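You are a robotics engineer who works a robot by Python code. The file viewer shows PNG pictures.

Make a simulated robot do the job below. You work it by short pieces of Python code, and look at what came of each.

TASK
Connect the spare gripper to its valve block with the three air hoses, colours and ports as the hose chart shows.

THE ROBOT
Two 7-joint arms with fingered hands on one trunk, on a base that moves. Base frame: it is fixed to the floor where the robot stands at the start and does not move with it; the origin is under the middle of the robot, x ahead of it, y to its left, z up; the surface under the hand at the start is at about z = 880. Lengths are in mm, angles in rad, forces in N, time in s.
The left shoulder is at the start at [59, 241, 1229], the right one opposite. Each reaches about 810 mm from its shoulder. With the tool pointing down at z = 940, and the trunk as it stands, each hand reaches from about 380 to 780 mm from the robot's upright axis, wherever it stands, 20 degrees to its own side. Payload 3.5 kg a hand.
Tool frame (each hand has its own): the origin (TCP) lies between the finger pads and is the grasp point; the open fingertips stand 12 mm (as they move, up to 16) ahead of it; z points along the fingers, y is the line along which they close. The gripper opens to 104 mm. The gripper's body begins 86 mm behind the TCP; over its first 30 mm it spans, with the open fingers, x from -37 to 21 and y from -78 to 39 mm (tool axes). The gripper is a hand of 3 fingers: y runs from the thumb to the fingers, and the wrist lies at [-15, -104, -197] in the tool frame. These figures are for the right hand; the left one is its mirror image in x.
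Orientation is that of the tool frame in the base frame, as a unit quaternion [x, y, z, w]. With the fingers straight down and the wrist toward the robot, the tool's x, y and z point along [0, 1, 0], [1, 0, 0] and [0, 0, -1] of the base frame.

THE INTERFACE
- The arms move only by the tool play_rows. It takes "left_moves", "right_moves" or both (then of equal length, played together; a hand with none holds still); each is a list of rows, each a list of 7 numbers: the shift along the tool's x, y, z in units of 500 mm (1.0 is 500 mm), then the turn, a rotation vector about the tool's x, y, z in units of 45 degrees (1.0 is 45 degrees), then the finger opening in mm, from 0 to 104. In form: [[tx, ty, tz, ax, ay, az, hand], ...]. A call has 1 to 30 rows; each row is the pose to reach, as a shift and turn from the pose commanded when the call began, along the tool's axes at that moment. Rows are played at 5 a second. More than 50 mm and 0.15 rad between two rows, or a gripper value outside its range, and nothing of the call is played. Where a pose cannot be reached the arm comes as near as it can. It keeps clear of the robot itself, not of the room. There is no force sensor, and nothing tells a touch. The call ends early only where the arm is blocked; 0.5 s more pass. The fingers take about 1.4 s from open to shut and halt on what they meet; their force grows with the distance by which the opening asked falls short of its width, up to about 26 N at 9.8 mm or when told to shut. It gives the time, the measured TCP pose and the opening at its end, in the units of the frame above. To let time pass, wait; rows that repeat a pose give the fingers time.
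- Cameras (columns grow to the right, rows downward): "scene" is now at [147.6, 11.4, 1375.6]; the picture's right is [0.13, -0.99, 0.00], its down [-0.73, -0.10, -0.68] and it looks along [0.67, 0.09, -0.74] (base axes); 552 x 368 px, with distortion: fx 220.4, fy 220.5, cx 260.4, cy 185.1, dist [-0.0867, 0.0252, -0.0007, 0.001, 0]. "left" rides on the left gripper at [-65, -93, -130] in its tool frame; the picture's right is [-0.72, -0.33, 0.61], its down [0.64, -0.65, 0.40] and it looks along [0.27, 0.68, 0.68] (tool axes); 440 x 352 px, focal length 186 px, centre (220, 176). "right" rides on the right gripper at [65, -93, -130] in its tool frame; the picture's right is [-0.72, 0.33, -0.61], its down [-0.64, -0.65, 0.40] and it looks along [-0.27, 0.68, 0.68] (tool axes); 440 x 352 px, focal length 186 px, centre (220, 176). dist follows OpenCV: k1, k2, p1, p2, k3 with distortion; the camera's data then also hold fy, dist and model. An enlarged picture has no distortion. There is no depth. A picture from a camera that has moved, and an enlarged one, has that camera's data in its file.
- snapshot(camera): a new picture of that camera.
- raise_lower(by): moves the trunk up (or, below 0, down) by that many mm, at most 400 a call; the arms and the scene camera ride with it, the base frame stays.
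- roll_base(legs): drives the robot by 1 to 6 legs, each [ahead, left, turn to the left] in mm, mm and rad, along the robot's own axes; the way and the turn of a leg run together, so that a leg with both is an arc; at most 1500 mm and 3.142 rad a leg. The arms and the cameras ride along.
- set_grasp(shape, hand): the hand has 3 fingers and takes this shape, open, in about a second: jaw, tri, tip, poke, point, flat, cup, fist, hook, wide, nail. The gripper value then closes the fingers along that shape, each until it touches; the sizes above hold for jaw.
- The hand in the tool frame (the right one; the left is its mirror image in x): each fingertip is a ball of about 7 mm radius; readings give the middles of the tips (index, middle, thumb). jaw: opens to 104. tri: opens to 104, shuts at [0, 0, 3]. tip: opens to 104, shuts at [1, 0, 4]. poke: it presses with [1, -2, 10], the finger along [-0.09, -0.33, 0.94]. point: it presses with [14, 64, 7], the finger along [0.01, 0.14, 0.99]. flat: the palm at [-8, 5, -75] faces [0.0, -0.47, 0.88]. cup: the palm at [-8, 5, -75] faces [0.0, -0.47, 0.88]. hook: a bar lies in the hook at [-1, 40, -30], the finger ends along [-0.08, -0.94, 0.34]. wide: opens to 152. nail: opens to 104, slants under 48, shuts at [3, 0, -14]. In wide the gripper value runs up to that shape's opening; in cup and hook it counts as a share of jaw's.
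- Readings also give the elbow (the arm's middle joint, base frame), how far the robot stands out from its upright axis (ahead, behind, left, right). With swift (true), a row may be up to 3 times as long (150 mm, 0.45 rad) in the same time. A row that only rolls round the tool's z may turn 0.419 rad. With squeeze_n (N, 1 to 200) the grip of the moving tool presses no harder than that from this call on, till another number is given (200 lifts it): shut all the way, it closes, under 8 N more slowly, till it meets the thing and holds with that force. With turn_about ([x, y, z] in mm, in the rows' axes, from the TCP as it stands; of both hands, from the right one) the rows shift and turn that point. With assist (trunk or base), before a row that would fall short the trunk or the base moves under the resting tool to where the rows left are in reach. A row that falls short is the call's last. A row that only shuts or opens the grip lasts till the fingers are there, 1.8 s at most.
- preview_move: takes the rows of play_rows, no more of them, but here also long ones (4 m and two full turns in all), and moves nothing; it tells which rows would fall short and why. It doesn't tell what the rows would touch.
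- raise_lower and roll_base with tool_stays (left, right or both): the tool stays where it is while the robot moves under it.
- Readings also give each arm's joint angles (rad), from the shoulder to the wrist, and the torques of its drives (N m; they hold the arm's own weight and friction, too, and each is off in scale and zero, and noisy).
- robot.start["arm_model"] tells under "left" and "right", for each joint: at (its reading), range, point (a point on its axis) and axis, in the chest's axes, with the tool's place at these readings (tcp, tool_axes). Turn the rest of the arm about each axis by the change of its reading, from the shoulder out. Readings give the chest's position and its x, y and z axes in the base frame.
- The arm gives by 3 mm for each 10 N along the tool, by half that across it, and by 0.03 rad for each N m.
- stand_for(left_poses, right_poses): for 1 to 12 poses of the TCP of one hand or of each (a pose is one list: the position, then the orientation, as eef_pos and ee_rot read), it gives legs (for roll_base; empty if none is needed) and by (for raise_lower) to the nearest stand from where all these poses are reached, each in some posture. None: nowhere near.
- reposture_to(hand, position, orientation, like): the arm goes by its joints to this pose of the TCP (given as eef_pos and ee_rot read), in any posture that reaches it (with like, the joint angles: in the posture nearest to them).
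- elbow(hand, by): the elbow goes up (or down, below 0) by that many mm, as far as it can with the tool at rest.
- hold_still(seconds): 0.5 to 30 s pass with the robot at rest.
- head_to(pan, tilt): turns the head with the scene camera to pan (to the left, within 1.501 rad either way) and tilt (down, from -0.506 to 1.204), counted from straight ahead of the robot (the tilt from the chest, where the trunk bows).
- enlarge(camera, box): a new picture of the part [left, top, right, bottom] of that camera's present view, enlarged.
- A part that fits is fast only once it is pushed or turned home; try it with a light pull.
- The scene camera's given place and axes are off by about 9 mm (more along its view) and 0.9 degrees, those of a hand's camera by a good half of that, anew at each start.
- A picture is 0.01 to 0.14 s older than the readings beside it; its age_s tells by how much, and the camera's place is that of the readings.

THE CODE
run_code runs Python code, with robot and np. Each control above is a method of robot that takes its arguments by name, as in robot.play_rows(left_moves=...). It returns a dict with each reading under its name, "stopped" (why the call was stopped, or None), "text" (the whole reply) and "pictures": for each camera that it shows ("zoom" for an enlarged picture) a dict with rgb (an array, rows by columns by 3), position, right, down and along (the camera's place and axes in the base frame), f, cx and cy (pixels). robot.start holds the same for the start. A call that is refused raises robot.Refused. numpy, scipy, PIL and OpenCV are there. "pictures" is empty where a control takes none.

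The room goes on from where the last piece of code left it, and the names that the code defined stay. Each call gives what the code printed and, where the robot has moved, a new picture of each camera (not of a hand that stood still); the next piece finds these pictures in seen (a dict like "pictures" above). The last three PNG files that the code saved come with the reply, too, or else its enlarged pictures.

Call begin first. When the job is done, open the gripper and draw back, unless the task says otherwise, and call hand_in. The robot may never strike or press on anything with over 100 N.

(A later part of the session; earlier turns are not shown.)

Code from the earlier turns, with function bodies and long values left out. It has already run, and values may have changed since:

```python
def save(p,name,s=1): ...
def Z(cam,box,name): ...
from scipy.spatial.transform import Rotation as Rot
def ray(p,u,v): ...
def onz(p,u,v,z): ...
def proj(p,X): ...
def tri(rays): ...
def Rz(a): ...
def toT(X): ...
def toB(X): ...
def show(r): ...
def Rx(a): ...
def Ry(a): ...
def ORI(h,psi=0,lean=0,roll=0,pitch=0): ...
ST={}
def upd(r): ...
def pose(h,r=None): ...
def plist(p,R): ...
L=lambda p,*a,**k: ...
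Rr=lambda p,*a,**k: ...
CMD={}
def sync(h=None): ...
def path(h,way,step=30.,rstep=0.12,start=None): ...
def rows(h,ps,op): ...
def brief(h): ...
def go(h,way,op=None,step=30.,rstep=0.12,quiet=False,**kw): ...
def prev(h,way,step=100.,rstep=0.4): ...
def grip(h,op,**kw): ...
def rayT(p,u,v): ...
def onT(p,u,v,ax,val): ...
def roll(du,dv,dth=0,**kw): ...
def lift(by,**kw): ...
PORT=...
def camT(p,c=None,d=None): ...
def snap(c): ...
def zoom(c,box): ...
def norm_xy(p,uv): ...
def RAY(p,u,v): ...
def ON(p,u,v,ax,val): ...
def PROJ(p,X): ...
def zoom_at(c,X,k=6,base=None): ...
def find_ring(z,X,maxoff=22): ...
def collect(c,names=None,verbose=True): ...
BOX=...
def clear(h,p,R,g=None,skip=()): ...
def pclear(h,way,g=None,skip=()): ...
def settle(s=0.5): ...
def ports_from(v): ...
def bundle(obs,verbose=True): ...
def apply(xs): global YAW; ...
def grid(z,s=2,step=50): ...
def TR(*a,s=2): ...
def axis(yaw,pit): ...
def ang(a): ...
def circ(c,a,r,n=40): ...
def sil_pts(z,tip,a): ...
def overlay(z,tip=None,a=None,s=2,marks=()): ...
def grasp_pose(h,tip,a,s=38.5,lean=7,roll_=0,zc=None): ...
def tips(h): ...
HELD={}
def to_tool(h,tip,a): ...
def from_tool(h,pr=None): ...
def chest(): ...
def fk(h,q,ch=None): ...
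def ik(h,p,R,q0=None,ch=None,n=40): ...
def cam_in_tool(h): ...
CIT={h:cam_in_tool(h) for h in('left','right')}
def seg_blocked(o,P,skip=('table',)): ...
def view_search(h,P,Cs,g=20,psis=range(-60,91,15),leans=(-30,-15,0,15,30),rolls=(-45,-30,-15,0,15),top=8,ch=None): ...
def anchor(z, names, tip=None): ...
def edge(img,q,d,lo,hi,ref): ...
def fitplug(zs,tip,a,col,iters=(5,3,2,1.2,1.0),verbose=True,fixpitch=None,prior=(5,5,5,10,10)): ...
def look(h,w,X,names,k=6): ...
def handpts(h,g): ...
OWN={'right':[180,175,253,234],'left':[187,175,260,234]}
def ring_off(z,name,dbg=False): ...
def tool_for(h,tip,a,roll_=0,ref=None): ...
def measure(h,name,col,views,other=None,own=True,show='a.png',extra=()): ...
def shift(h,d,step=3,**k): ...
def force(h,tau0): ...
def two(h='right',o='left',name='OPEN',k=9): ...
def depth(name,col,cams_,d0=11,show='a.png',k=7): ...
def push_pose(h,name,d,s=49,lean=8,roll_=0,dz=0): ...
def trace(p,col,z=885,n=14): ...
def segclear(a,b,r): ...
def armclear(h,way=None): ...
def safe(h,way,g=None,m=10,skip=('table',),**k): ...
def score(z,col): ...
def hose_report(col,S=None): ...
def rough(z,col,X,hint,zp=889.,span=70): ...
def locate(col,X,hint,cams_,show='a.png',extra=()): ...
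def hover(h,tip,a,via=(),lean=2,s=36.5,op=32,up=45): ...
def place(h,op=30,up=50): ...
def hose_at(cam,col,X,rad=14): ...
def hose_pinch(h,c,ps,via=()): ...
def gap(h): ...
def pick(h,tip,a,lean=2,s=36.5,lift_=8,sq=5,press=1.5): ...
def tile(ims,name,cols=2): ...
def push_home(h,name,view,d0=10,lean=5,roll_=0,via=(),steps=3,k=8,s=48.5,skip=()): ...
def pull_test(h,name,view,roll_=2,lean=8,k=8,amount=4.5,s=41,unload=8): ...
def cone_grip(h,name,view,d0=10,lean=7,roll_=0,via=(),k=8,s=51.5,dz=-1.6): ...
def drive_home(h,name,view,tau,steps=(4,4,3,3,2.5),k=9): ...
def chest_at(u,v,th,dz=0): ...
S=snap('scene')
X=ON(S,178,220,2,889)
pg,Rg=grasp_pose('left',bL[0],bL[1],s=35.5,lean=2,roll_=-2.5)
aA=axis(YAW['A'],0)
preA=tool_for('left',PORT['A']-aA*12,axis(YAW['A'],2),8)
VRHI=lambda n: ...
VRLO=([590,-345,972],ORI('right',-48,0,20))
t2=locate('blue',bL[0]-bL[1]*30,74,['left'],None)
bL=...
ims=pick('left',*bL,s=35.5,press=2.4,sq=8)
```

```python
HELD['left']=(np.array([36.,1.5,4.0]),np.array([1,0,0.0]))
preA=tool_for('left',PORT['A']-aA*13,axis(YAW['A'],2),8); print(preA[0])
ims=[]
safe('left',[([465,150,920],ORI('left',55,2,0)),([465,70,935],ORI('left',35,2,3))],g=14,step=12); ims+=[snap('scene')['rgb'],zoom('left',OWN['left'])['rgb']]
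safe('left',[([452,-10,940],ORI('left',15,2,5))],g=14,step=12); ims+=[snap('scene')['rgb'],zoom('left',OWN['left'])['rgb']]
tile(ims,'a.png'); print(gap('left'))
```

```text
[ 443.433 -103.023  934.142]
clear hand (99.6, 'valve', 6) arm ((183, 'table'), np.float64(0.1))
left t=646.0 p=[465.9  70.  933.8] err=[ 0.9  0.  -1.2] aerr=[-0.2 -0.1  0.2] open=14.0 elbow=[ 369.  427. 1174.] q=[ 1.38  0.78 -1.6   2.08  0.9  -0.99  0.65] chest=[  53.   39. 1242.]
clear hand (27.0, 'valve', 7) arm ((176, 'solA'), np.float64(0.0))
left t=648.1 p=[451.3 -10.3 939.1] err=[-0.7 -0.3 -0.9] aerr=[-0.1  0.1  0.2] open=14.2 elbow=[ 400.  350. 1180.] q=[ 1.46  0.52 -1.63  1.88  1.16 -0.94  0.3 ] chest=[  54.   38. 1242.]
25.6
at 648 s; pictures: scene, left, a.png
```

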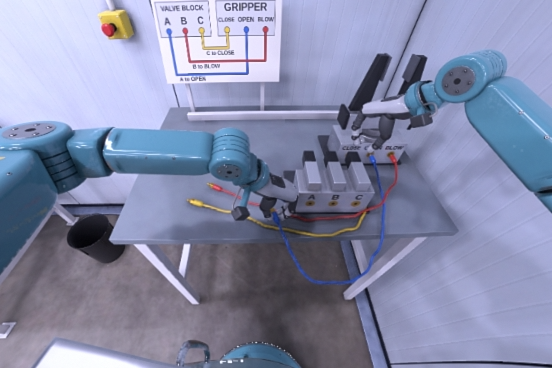

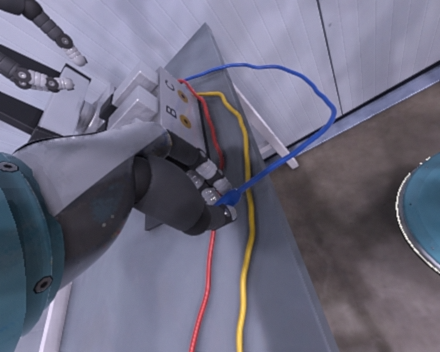

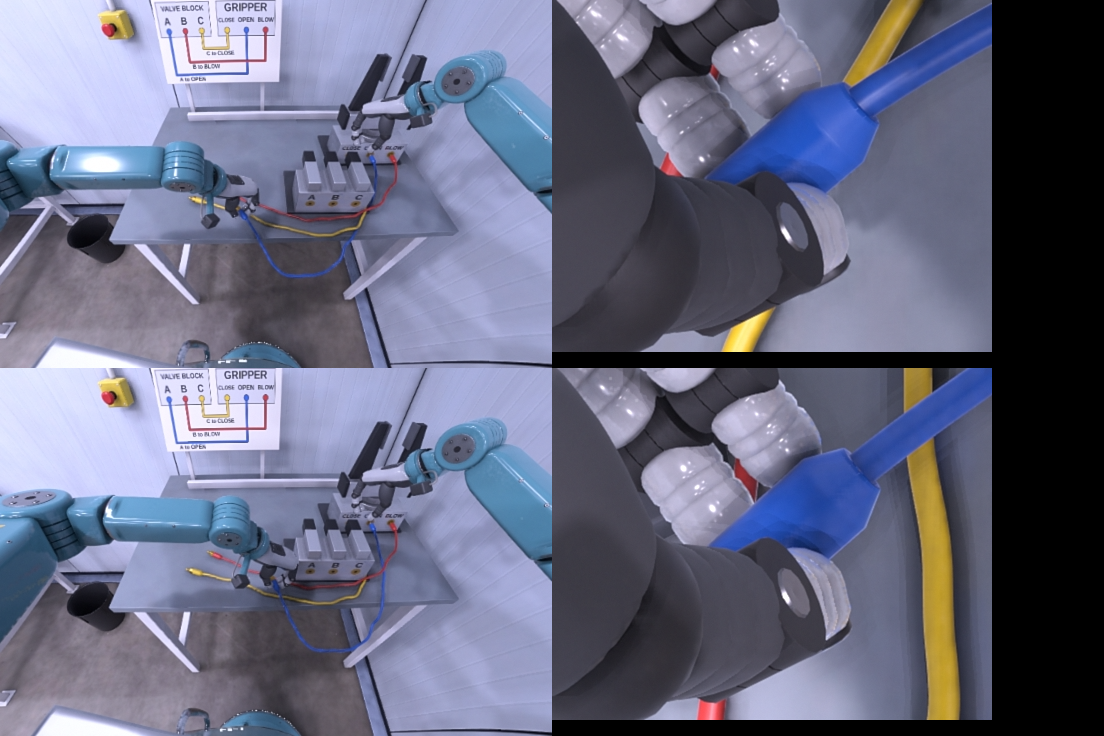

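```python
safe('left',[([441,-60,938],ORI('left',3,2,7)),preA],g=14,step=10,m=8); settle(); print(gap('left'))
def look(h,w,X,names,k=6):
    if w is not None:
        ws=w if isinstance(w,list) else [w]
        c=pclear(h,ws); a=armclear(h,ws); assert c[0]>15 and a[0][0]>10,(c,a)
        go(h,ws,quiet=True,step=40,rstep=0.14); settle()
    z=zoom_at(h,X,k); print(h,'anchor',anchor(z,names)); return z
VIA=([578,-335,1050],ORI('right',-52,0,10))
zsx=zoom_at('scene',PORT['A']-aA*20,9); print(anchor(zsx,['A']))
t,a=measure('left','A','blue',[None,[VIA,VRLO]],extra=[zsx])
```

```text
clear hand (15.2, 'valve', 7) arm ((108, 'solA'), np.float64(0.0))
left t=654.0 p=[ 444.7 -103.3  933.9] err=[ 1.3 -0.3 -0.2] aerr=[0.2 0.3 0.3] open=12.8 elbow=[ 410.  245. 1180.] q=[ 1.47  0.17 -1.63  1.49  1.4  -0.96 -0.11] chest=[  53.   40. 1244.]
25.8
None
right anchor None
right anchor [0.7  1.17]
own anchor C [-4.555 -5.907]
   right off [0. 0.] {}
   right off [-0.  0.] {'nose': (4, 0.23, 0.43)}
   scene off [-1.3 -0.3] {'boot': (19, 0.04, 0.28), 'cone': (3, 0.05, 0.03), 'junc': (4, -0.01, 0.0)}
   left off [-0.1 -0.3] {'boot': (2, 0.19, 0.19), 'junc': (2, 0.43, 0.43)}
tip [ 476.18 -102.45  934.68] yaw,pitch [2.01 1.86] sd [0.8  0.52 0.59 1.35 4.38]
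along -16.41  lateral(left+) 2.46  height 3.45 | yaw err 3.68 pitch 1.86 held (array([31.349, -1.225,  0.365]), array([ 0.998, -0.059,  0.007])) open 13.5
at 657 s; pictures: scene, right, left, a.png
```

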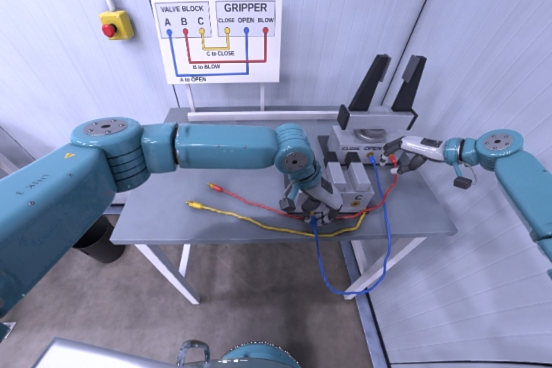

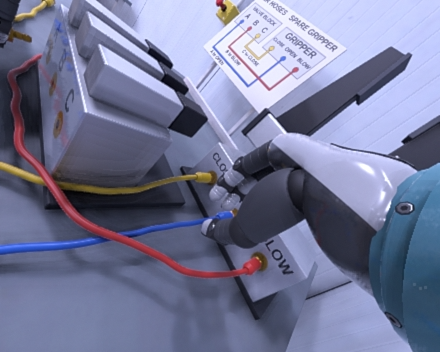

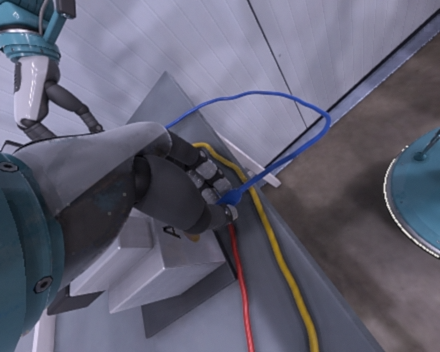

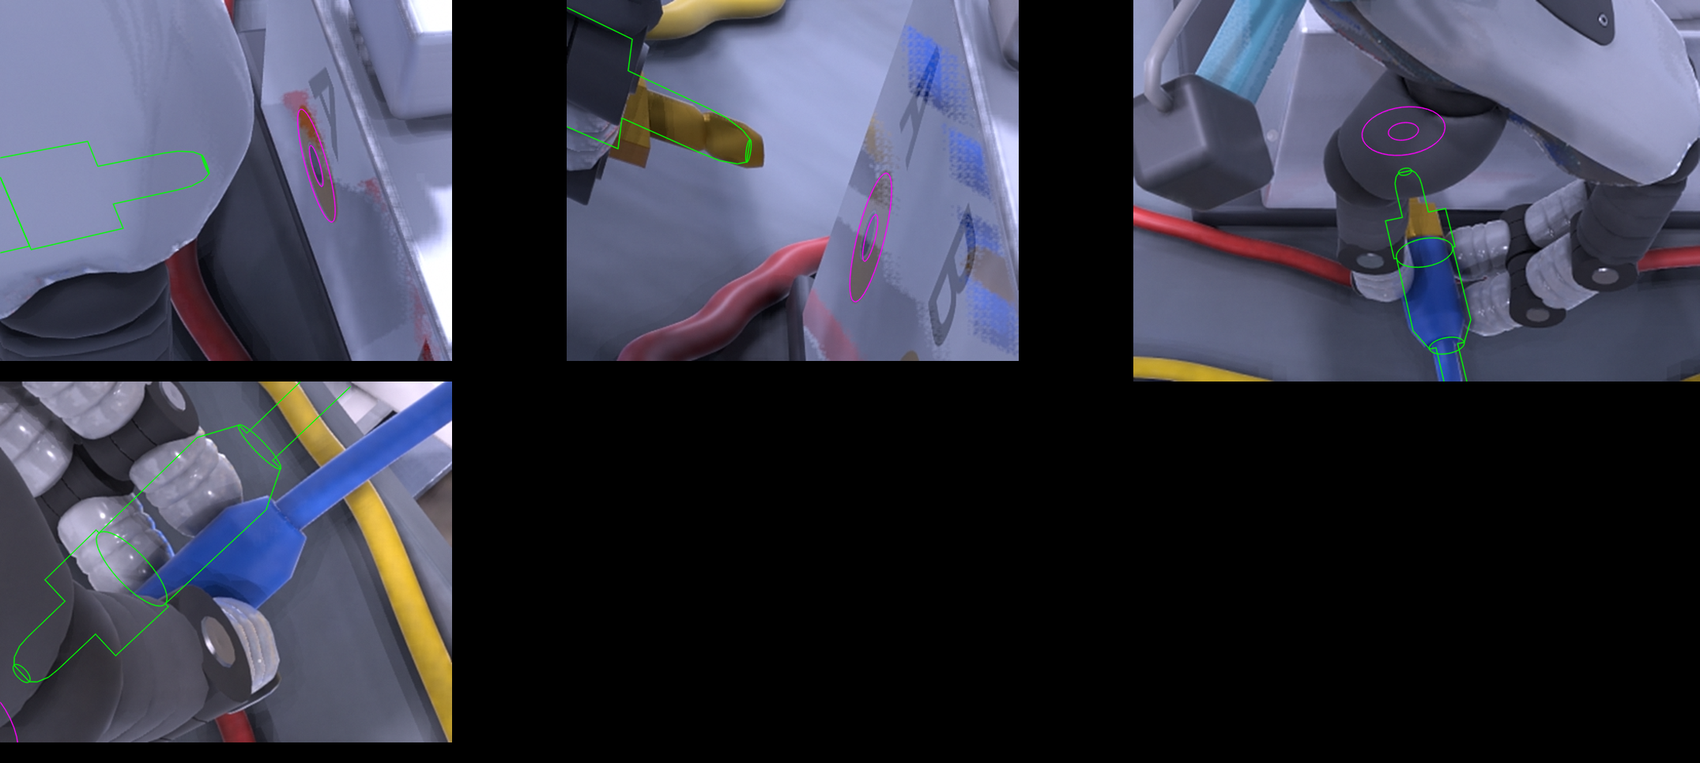

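```python
def shot(c,X,names,k=6):
    b=snap(c); z=zoom_at(c,X,k,b); z['sig']=0.8
    for n in names:
        zr_=zoom_at(c,PORT[n],k,b); off=ring_off(zr_,n) if zr_ else None
        if off is not None and np.linalg.norm(off)<3.2:
            z['position']=np.array(z['position'],float)-toB(camT(z)[1][:,:2]@off); z['sig']=0.15 if n==names[0] else 0.3; print(c,'anchor',n,off.round(2)); return z
    print(c,'no anchor'); return z
def measure2(h,name,col,other_names,extra=(),show='a.png'):
    o='right' if h=='left' else 'left'; t,a=from_tool(h); an=axis(YAW[name],0)
    zs=[shot(o,t-a*8,other_names,6),shot('scene',t-a*25,[name,'C','B','A'],9),shot(h,t-a*42,[],6)]+list(extra)
    t,a=fitplug(zs,t,a,col,iters=(4,3,2,1.2,1.0),prior=(3,3,3,6,6)); HELD[h]=to_tool(h,t,a)
    d=t-PORT[name]; lat=np.cross([0,0,1.],an)
    print('along %.2f  lateral(left+) %.2f  height %.2f | yaw err %.2f pitch %.2f'%(d@an,d@lat,d[2],ang(a)[0]-YAW[name],ang(a)[1]),'held',HELD[h],'gap',gap(h))
    tile([overlay(z,t,a,1.2,[name]) for z in zs],show,3); return t,a
HELD['left']=(np.array([34.5,1.0,2.5]),np.array([1,0,-0.03]))
t,a=measure2('left','A','blue',['A','B'])
```

```text
right anchor A [0.7 1.2]
scene anchor C [-0.25  0.49]
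left no anchor
   right off [-0.1  0. ] {'nose': (8, 0.01, 0.02), 'tip': (3, 0.1, 0.0)}
   scene off [-0.  -0.6] {'boot': (17, -0.03, 0.24), 'cone': (3, 0.03, 0.06), 'junc': (4, -0.13, 0.05)}
   left off [0.6 0.7] {'boot': (19, 0.15, 0.15), 'cone': (2, 0.01, 0.06)}
tip [478.58 -99.49 934.54] yaw,pitch [6.61 9.  ] sd [0.14 0.38 0.27 0.59 1.09]
along -14.10  lateral(left+) 5.48  height 3.31 | yaw err 8.28 pitch 9.00 held (array([33.671, -4.178,  1.001]), array([ 0.982, -0.154, -0.105])) gap 26.0
at 657 s; pictures: a.png
```

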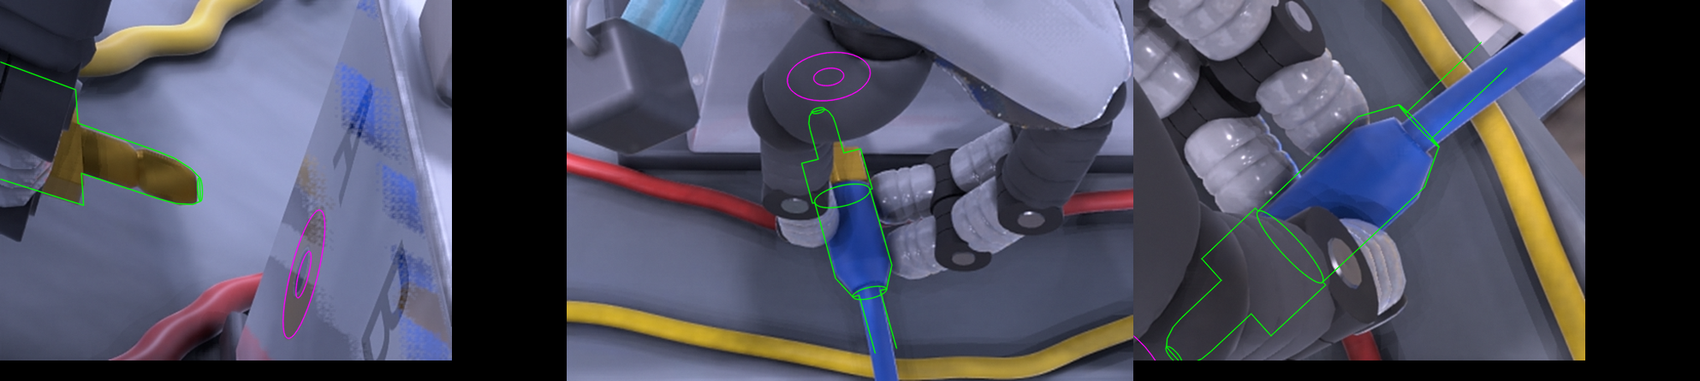

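```python
def align(h,name,d,pitch,dyaw=0,step=4):
    # move by the measured error, keeping the offset between aim and reading
    t,a=from_tool(h); p,R=pose(h); an=axis(YAW[name],0); ad=axis(YAW[name]+dyaw,pitch)
    v=np.cross(a,ad); s=np.linalg.norm(v); dR=Rot.from_rotvec(v/s*np.arctan2(s,a@ad)).as_matrix()
    p2=PORT[name]+an*d+dR@(p-t); P=(CMD[h][0]+p2-p,dR@CMD[h][1])
    print('clear now',clear(h,*P,12,('table',)),'at 9 deep',clear(h,P[0]+an*(9-d),P[1],12,('table',)))
    go(h,[P],step=step,rstep=0.04); settle()
align('left','A',-11,6,1)
zlo_=shot('right',from_tool('left')[0]-aA*8,['A','B'],6)
VRMID=([575,-340,1062],ORI('right',-58,0,0))
look('right',[VIA,VRMID],PORT['A'],[])
t,a=measure2('left','A','blue',['A','B'],extra=[zlo_])
```

```text
clear now (22.3, 'valve', 7) at 9 deep (2.3, 'valve', 7)
left t=658.2 p=[ 447.2 -103.9  931.6] err=[ 1.   0.5 -1. ] aerr=[-0.1  0.3  0.3] open=13.5 elbow=[ 408.  234. 1172.] q=[ 1.44  0.14 -1.58  1.36  1.55 -1.02 -0.36] chest=[  53.   40. 1244.]
right anchor A [0.71 1.17]
right anchor None
right anchor B [2.35 0.26]
scene anchor C [-0.24  0.49]
left no anchor
   right off [-0.   0.4] {'nose': (8, 0.05, 0.11), 'tip': (3, 0.0, 0.0)}
   scene off [-0.2 -0.6] {'boot': (19, -0.04, 0.29), 'cone': (3, 0.09, 0.04), 'nose': (5, 0.03, 0.03), 'junc': (4, -0.15, 0.03)}
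   left off [0.5 0.6] {'boot': (19, 0.1, 0.27), 'cone': (1, 0.22, 0.0)}
   right off [-0.1 -0.1] {'hex': (3, -0.03, 0.01), 'nose': (8, 0.0, 0.05), 'tip': (3, 0.71, 0.0)}
tip [ 481.05 -107.51  932.14] yaw,pitch [-3.93  7.34] sd [0.18 0.25 0.24 0.24 0.69]
along -11.39  lateral(left+) -2.46  height 0.91 | yaw err -2.25 pitch 7.34 held (array([33.911, -1.321, -0.904]), array([ 0.985, -0.101, -0.136])) gap 25.8
at 661 s; pictures: scene, right, left, a.png
```

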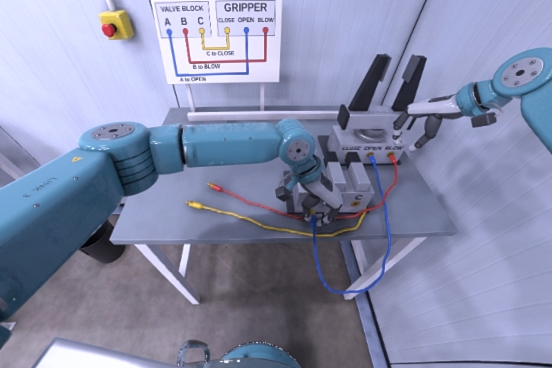

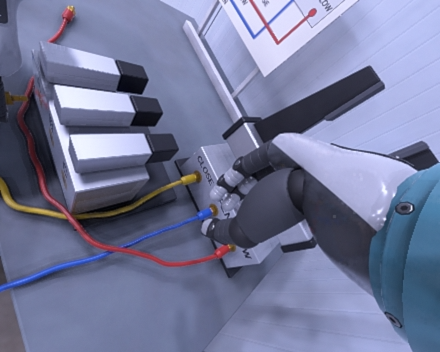

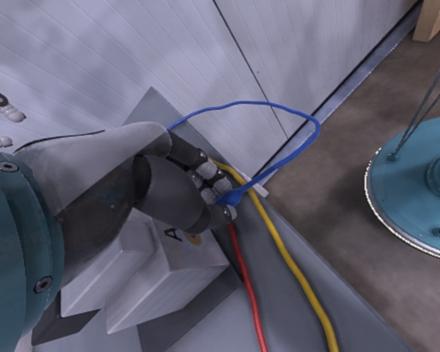

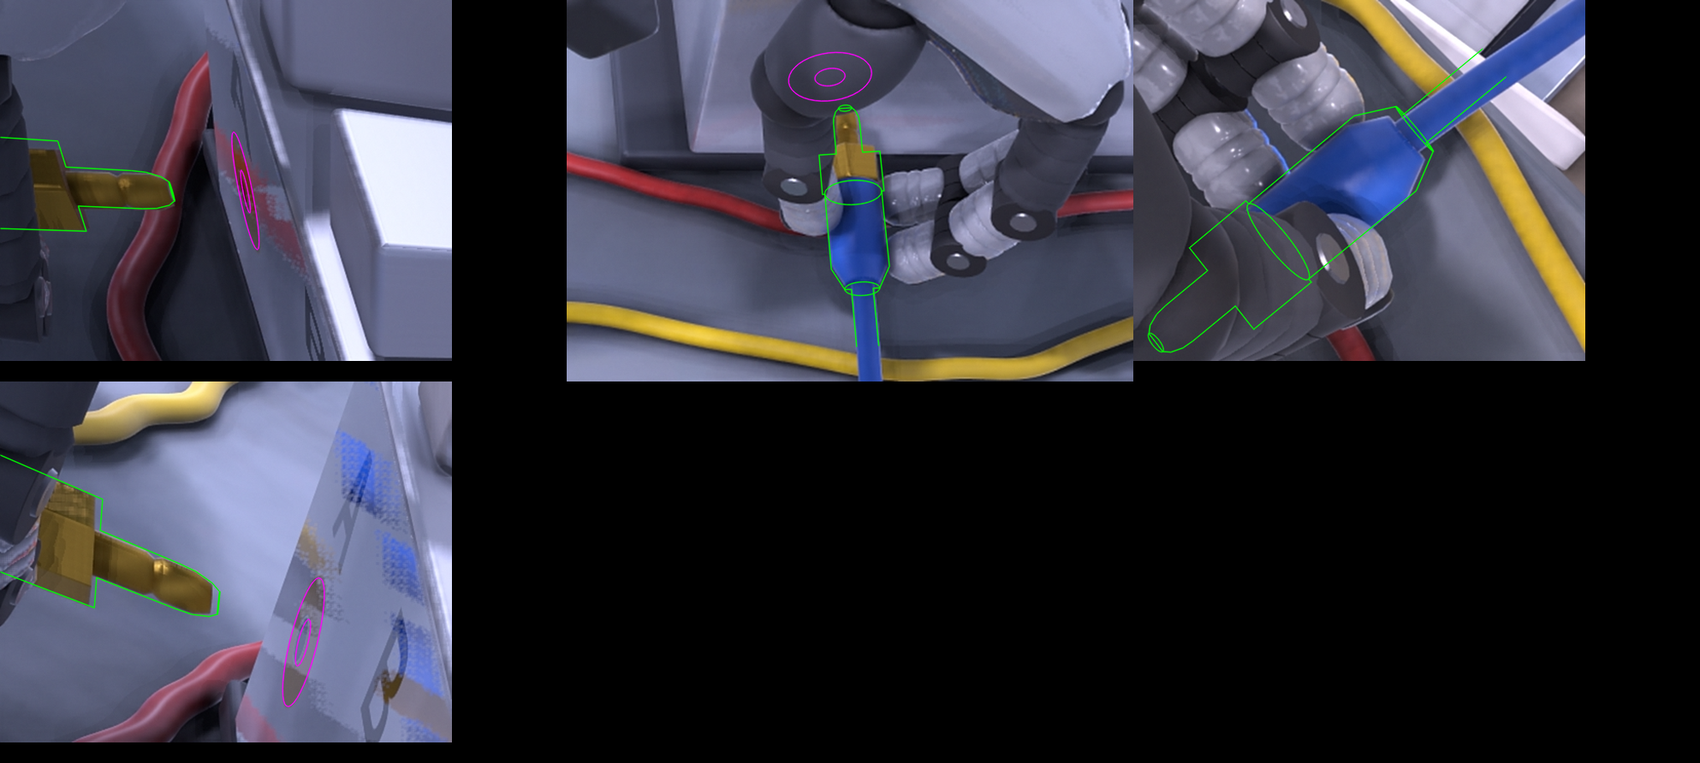

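```python
import inspect
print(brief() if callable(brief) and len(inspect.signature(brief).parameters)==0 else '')
```

```text
at 661 s; pictures: none, as the robot has not moved
```

```python
aA=axis(YAW['A'],0)
print(from_tool('left'), pose('left')[0], CMD['left'][0])
tauL=ST['left_joint torques']
align('left','A',-5,6.0)
brief('left')
t,a=measure2('left','A','blue',['A','B','C'])
```

```text
(array([ 481.049, -107.51 ,  932.142]), array([ 0.989, -0.068,  0.128])) [ 447.327 -103.607  931.8  ] [ 446.214 -104.367  932.612]
clear now (13.7, 'valve', 7) at 9 deep (-0.3, 'valve', 7)
left t=661.3 p=[ 452.3 -103.5  931.5] err=[-0.2 -0.1 -1. ] aerr=[0.  0.1 0.3] open=12.8 elbow=[ 406.  235. 1169.] q=[ 1.44  0.14 -1.57  1.34  1.57 -1.02 -0.36] chest=[  54.   40. 1243.]
left t=661.8 p=[ 452.  -103.7  931.4] err=[-0.6 -0.3 -1.1] aerr=[0.  0.1 0.2] open=12.8 elbow=[ 406.  235. 1169.] q=[ 1.44  0.14 -1.57  1.34  1.57 -1.02 -0.36] chest=[  54.   40. 1243.]
right anchor B [2.44 0.19]
scene anchor C [-0.24  0.5 ]
left no anchor
   right off [-0.4  0.3] {'nose': (8, 0.03, 0.04), 'tip': (3, 0.1, 0.0)}
   scene off [-0.2 -0.5] {'boot': (19, 0.1, 0.35), 'cone': (3, 0.05, 0.03), 'junc': (4, -0.14, 0.03)}
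   left off [0. 0.] {'boot': (18, 0.15, 0.17), 'cone': (3, 0.11, 0.06)}
tip [ 487.99 -103.5   930.14] yaw,pitch [0.49 6.22] sd [0.22 0.31 0.44 0.52 1.21]
along -4.57  lateral(left+) 1.75  height -1.09 | yaw err 2.16 pitch 6.22 held (array([35.806, -4.24 ,  0.297]), array([ 0.981, -0.14 , -0.133])) gap 26.5
at 662 s; pictures: scene, left, a.png
```

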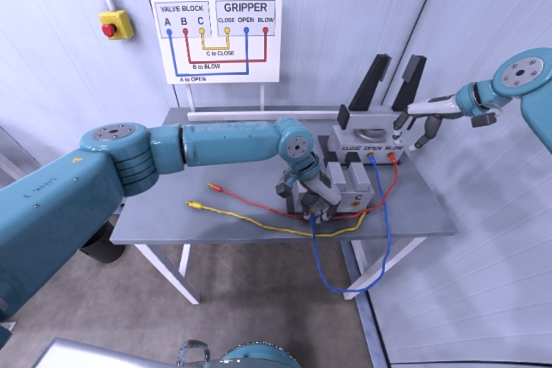

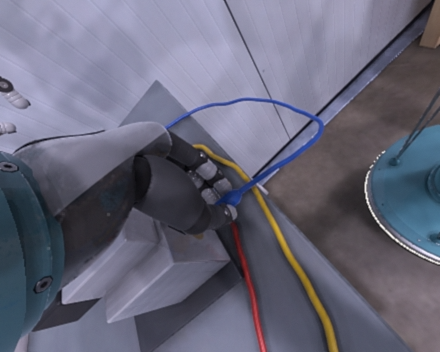

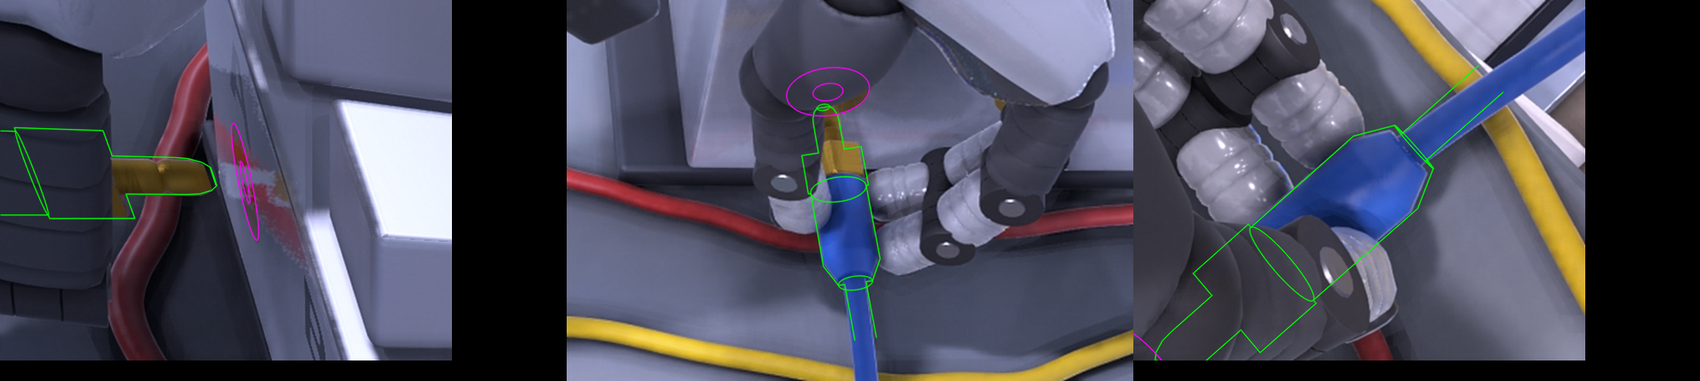

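```python
t,a=from_tool('left')
zmid=shot('right',t-a*8,['A','B','C'],6)
zlo=look('right',[VIA,VRLO],t-a*8,['A','B','C'])
t,a=measure2('left','A','blue',['A','B','C'],extra=[zmid])
zz=zoom_at('right',PORT['A']-aA*6,9); zs_=zoom_at('scene',PORT['A']-aA*20,14)
tile([overlay(zz,t,a,1.6,['A']),overlay(zs_,t,a,1.6,['A'])],'b.png',2)
```

```text
right anchor B [2.44 0.19]
right anchor None
right anchor C [0.64 0.6 ]
scene anchor C [-0.19  0.39]
left no anchor
   right off [ 0.3 -0.3] {'nose': (8, -0.04, 0.01), 'tip': (3, -0.05, 0.0)}
   scene off [-0.   0.4] {'boot': (21, 0.09, 0.3), 'cone': (3, 0.01, 0.09), 'tip': (3, 0.1, 0.0)}
   left off [-0.1 -0.1] {'boot': (18, 0.11, 0.13), 'cone': (2, 0.08, 0.0)}
   right off [0.  0.1] {'nose': (8, 0.01, 0.02), 'tip': (3, -0.01, 0.0)}
tip [ 487.57 -103.54  929.92] yaw,pitch [0.71 7.07] sd [0.16 0.31 0.3  0.45 0.91]
along -4.99  lateral(left+) 1.70  height -1.31 | yaw err 2.38 pitch 7.07 held (array([35.383, -4.028,  0.512]), array([ 0.978, -0.146, -0.147])) gap 26.5
at 664 s; pictures: scene, right, a.png, b.png
```

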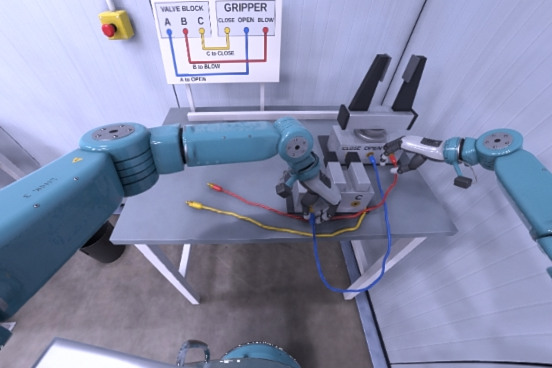

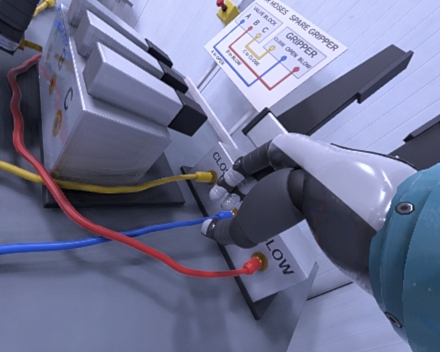

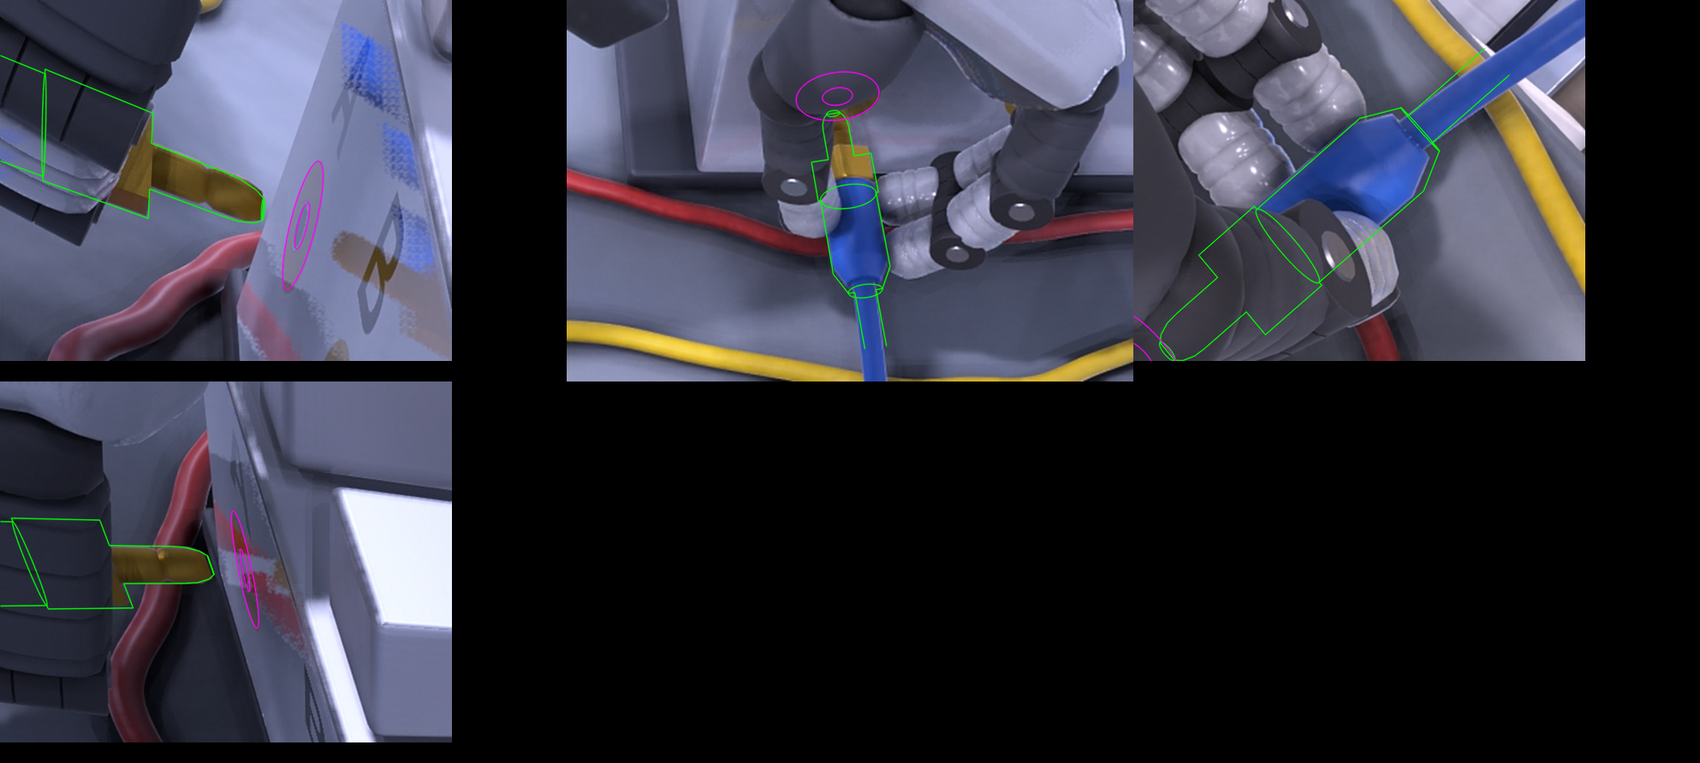

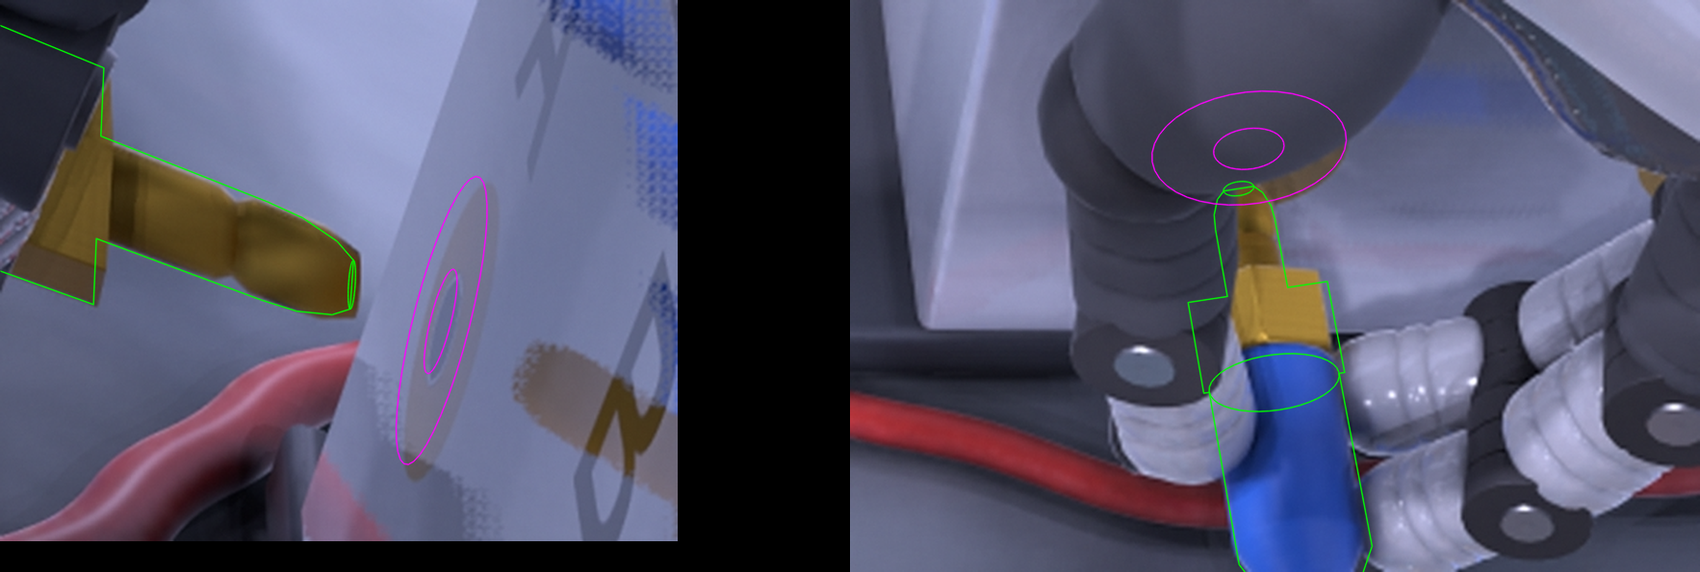

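```python
shift('left',aA*2.5+np.array([0,-1.6,1.0]),step=2); settle(); brief('left')
t,a=measure2('left','A','blue',['A','B','C'])
zz=zoom_at('right',PORT['A']-aA*6,9); zs_=zoom_at('scene',PORT['A']-aA*20,14)
tile([overlay(zz,t,a,1.6,['A']),overlay(zs_,t,a,1.6,['A'])],'b.png',2)
```

```text
left t=664.3 p=[ 456.5 -105.4  932.3] err=[ 1.4 -0.4 -1.2] aerr=[0.  0.1 0.2] open=12.8 elbow=[ 406.  235. 1171.] q=[ 1.44  0.13 -1.57  1.32  1.57 -1.03 -0.37] chest=[  54.   40. 1243.]
left t=664.8 p=[ 456.4 -105.6  932.4] err=[ 1.4 -0.5 -1.1] aerr=[0.  0.1 0.2] open=12.8 elbow=[ 406.  235. 1171.] q=[ 1.44  0.13 -1.57  1.32  1.57 -1.03 -0.37] chest=[  54.   40. 1243.]
right anchor C [0.7  0.66]
scene anchor C [-0.23  0.47]
left no anchor
   right off [ 0.  -0.1] {'nose': (8, -0.01, 0.07), 'tip': (3, 0.01, 0.0)}
   scene off [-0.  0.] {'boot': (20, 0.16, 0.19), 'cone': (3, -0.08, 0.05)}
   left off [0. 0.] {'boot': (18, 0.11, 0.12), 'cone': (2, 0.04, 0.01)}
tip [ 490.38 -104.7   931.1 ] yaw,pitch [1.28 8.3 ] sd [0.23 0.36 0.36 0.54 1.21]
along -2.15  lateral(left+) 0.62  height -0.13 | yaw err 2.95 pitch 8.30 held (array([33.67 , -4.703,  0.499]), array([ 0.973, -0.158, -0.166])) gap 26.5
at 665 s; pictures: scene, left, a.png, b.png
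```

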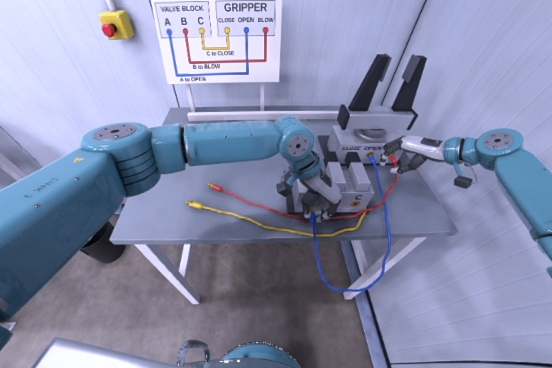

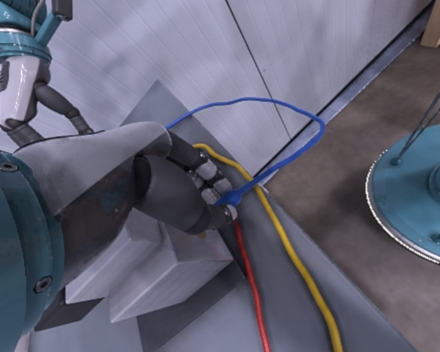

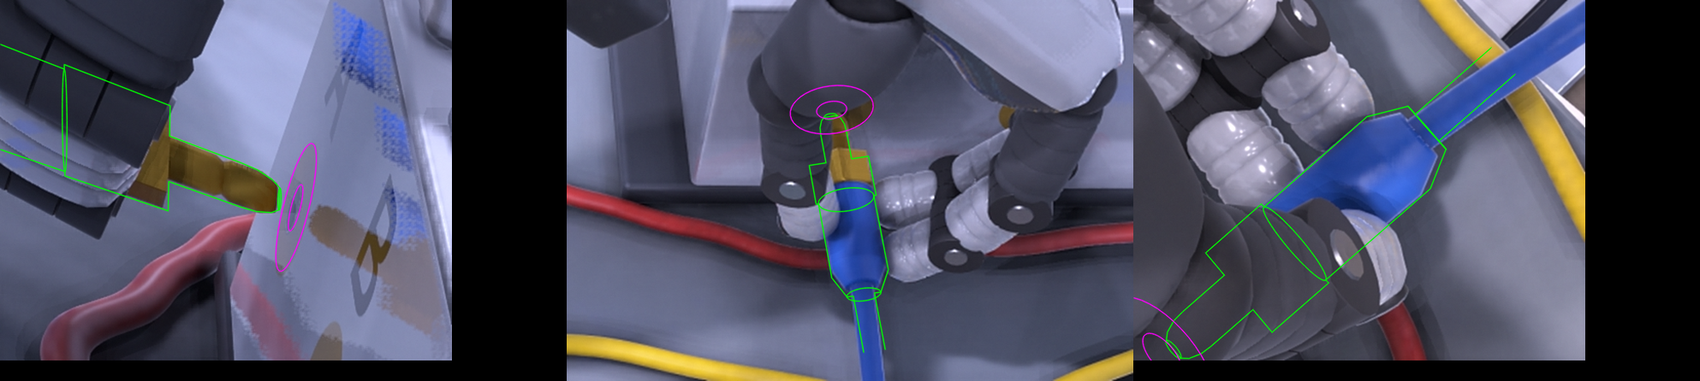

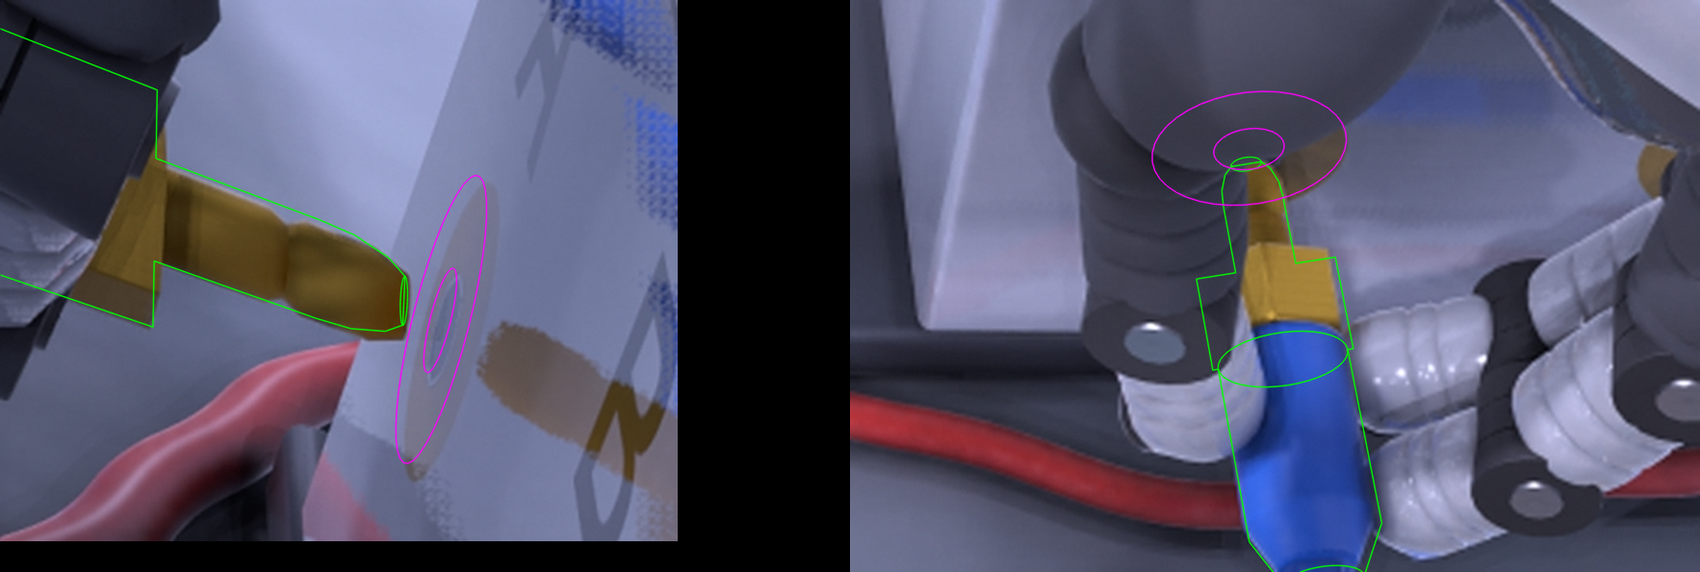

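```python
tauL=ST['left_joint torques']; ims=[]
shift('left',aA*3+np.array([0,-0.4,0.]),step=1.5); print(force('left',tauL))
shift('left',aA*3,step=1.5); settle(); print(force('left',tauL)); two('left','right','A')
shift('left',aA*2+np.array([0,1.2,3.0]),step=1.5,squeeze_n=10); settle(); brief('left'); print(force('left',tauL)); two('left','right','A')
tile(ims,'a.png',2)
print(clear('left',*pose('left'),12,('table',)))
```

```text
left t=665.6 p=[ 457.5 -106.9  932.5] err=[-0.5 -1.3 -1. ] aerr=[0.  0.1 0.2] open=12.8 elbow=[ 408.  232. 1172.] q=[ 1.44  0.12 -1.56  1.3   1.58 -1.03 -0.38] chest=[  54.   40. 1243.]
[-0.4  1.5  0.5]
left t=666.3 p=[ 462.8 -105.2  930.7] err=[ 1.7  0.5 -2.8] aerr=[0.  0.1 0.2] open=12.8 elbow=[ 408.  232. 1172.] q=[ 1.44  0.12 -1.56  1.29  1.58 -1.03 -0.39] chest=[  54.   40. 1243.]
[0.9 0.5 0.2]
left t=667.8 p=[ 463.2 -104.2  933.3] err=[ 0.2  0.3 -3.2] aerr=[0.2 0.3 0.2] open=12.9 elbow=[ 409.  229. 1171.] q=[ 1.44  0.12 -1.56  1.29  1.59 -1.04 -0.4 ] chest=[  54.   40. 1243.]
left t=668.3 p=[ 463.1 -104.3  933.3] err=[ 0.   0.2 -3.2] aerr=[0.2 0.4 0.2] open=12.7 elbow=[ 409.  229. 1171.] q=[ 1.44  0.12 -1.56  1.29  1.59 -1.04 -0.4 ] chest=[  54.   40. 1243.]
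[ 3.9 -0.8  0.2]
(2.7, 'valve', 7)
at 668 s; pictures: scene, left, a.png
```

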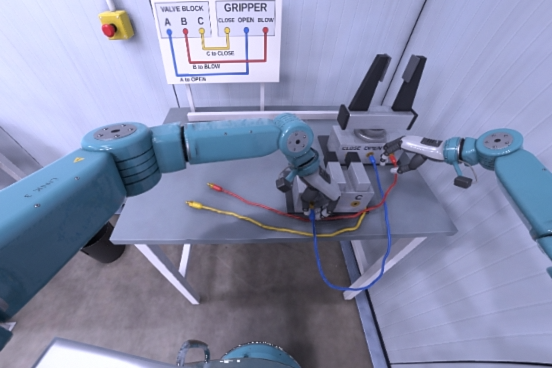

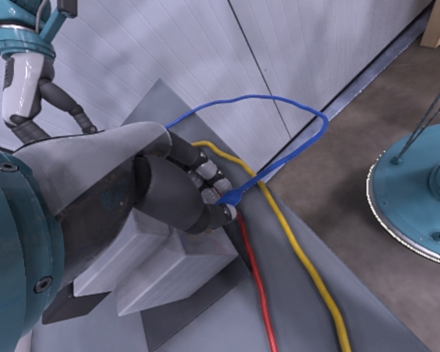

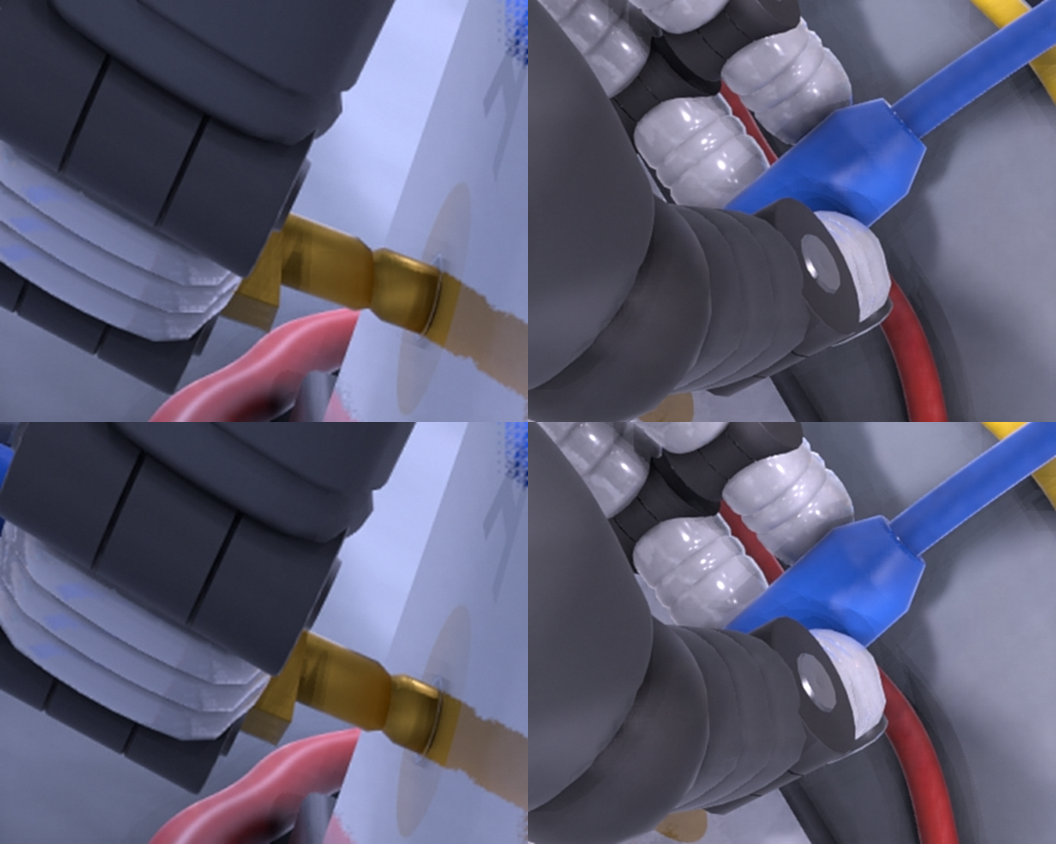

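```python
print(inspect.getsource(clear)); print(BOX)
for n in globals():
    pass
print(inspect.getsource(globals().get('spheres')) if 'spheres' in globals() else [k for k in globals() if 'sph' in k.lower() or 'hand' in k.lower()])
z1=zoom_at('right',np.array([480,-100,965.]),3); z2=zoom_at('scene',np.array([485,-100,965.]),6); z3=zoom_at('left',np.array([485,-100,965.]),2.2)
tile([overlay(z,s=1.2) for z in (z1,z2,z3) if z],'a.png',3)
```

```text
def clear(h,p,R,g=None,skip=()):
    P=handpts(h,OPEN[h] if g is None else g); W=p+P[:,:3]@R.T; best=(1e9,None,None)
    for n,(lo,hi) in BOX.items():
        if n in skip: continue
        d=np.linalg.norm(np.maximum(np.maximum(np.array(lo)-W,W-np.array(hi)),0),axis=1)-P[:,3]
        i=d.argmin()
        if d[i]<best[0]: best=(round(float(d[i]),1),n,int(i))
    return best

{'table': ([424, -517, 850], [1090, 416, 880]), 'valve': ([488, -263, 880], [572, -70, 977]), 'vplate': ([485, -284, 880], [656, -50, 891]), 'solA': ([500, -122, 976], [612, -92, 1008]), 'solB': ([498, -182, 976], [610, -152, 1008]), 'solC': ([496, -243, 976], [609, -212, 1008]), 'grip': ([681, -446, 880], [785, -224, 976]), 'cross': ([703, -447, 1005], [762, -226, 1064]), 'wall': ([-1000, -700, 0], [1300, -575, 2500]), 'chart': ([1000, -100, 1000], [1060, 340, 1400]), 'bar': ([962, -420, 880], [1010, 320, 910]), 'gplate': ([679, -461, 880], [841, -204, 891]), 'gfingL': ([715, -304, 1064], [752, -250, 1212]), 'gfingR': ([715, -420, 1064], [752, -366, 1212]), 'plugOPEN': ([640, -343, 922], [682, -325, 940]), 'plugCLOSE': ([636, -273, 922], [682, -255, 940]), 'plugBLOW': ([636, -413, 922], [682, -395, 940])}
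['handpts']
at 668 s; pictures: a.png
```

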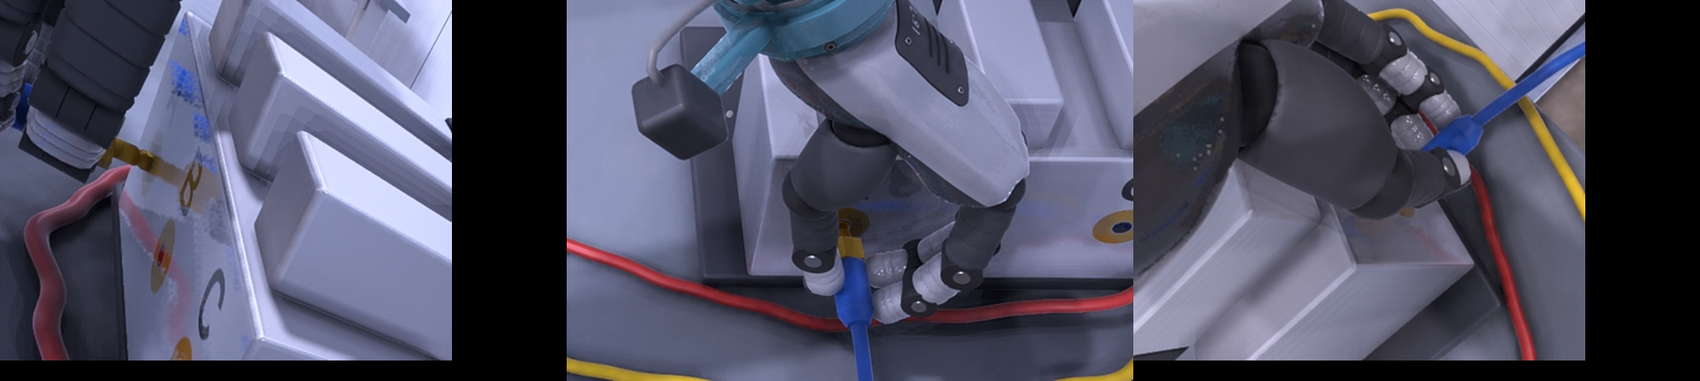

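```python
ims=[]
shift('left',aA*2.5+[0,0,0.7],step=1.5,squeeze_n=11); print(force('left',tauL)); two('left','right','A')
shift('left',aA*2.5,step=1.5,squeeze_n=13); print(force('left',tauL)); two('left','right','A')
shift('left',aA*2.5,step=1.5,squeeze_n=15); settle(); brief('left'); print(force('left',tauL)); two('left','right','A')
tile(ims[::2]+ims[1::2],'a.png',3)
```

```text
left t=668.9 p=[ 463.7 -105.3  933.7] err=[-1.8 -0.7 -3.5] aerr=[0.  0.3 0.1] open=12.7 elbow=[ 410.  234. 1172.] q=[ 1.44  0.12 -1.55  1.28  1.59 -1.04 -0.41] chest=[  54.   40. 1243.]
[ 6.3 -1.8 -0. ]
left t=669.5 p=[ 466.2 -105.5  935.7] err=[-1.9 -0.8 -1.5] aerr=[0.2 0.4 0.2] open=11.5 elbow=[ 406.  228. 1169.] q=[ 1.44  0.12 -1.55  1.26  1.6  -1.05 -0.42] chest=[  53.   39. 1242.]
[ 7.8 -2.3 -0.1]
left t=670.2 p=[ 468.  -105.   936.6] err=[-2.6 -0.3 -0.6] aerr=[0.1 0.4 0.2] open=11.5 elbow=[ 405.  228. 1172.] q=[ 1.44  0.11 -1.55  1.25  1.6  -1.05 -0.43] chest=[  53.   39. 1242.]
left t=670.8 p=[ 468.2 -105.   936.6] err=[-2.4 -0.3 -0.6] aerr=[0.1 0.4 0.1] open=11.5 elbow=[ 405.  228. 1172.] q=[ 1.44  0.11 -1.54  1.25  1.6  -1.05 -0.43] chest=[  53.   39. 1242.]
[ 9.  -2.2 -0.7]
at 671 s; pictures: scene, left, a.png
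```

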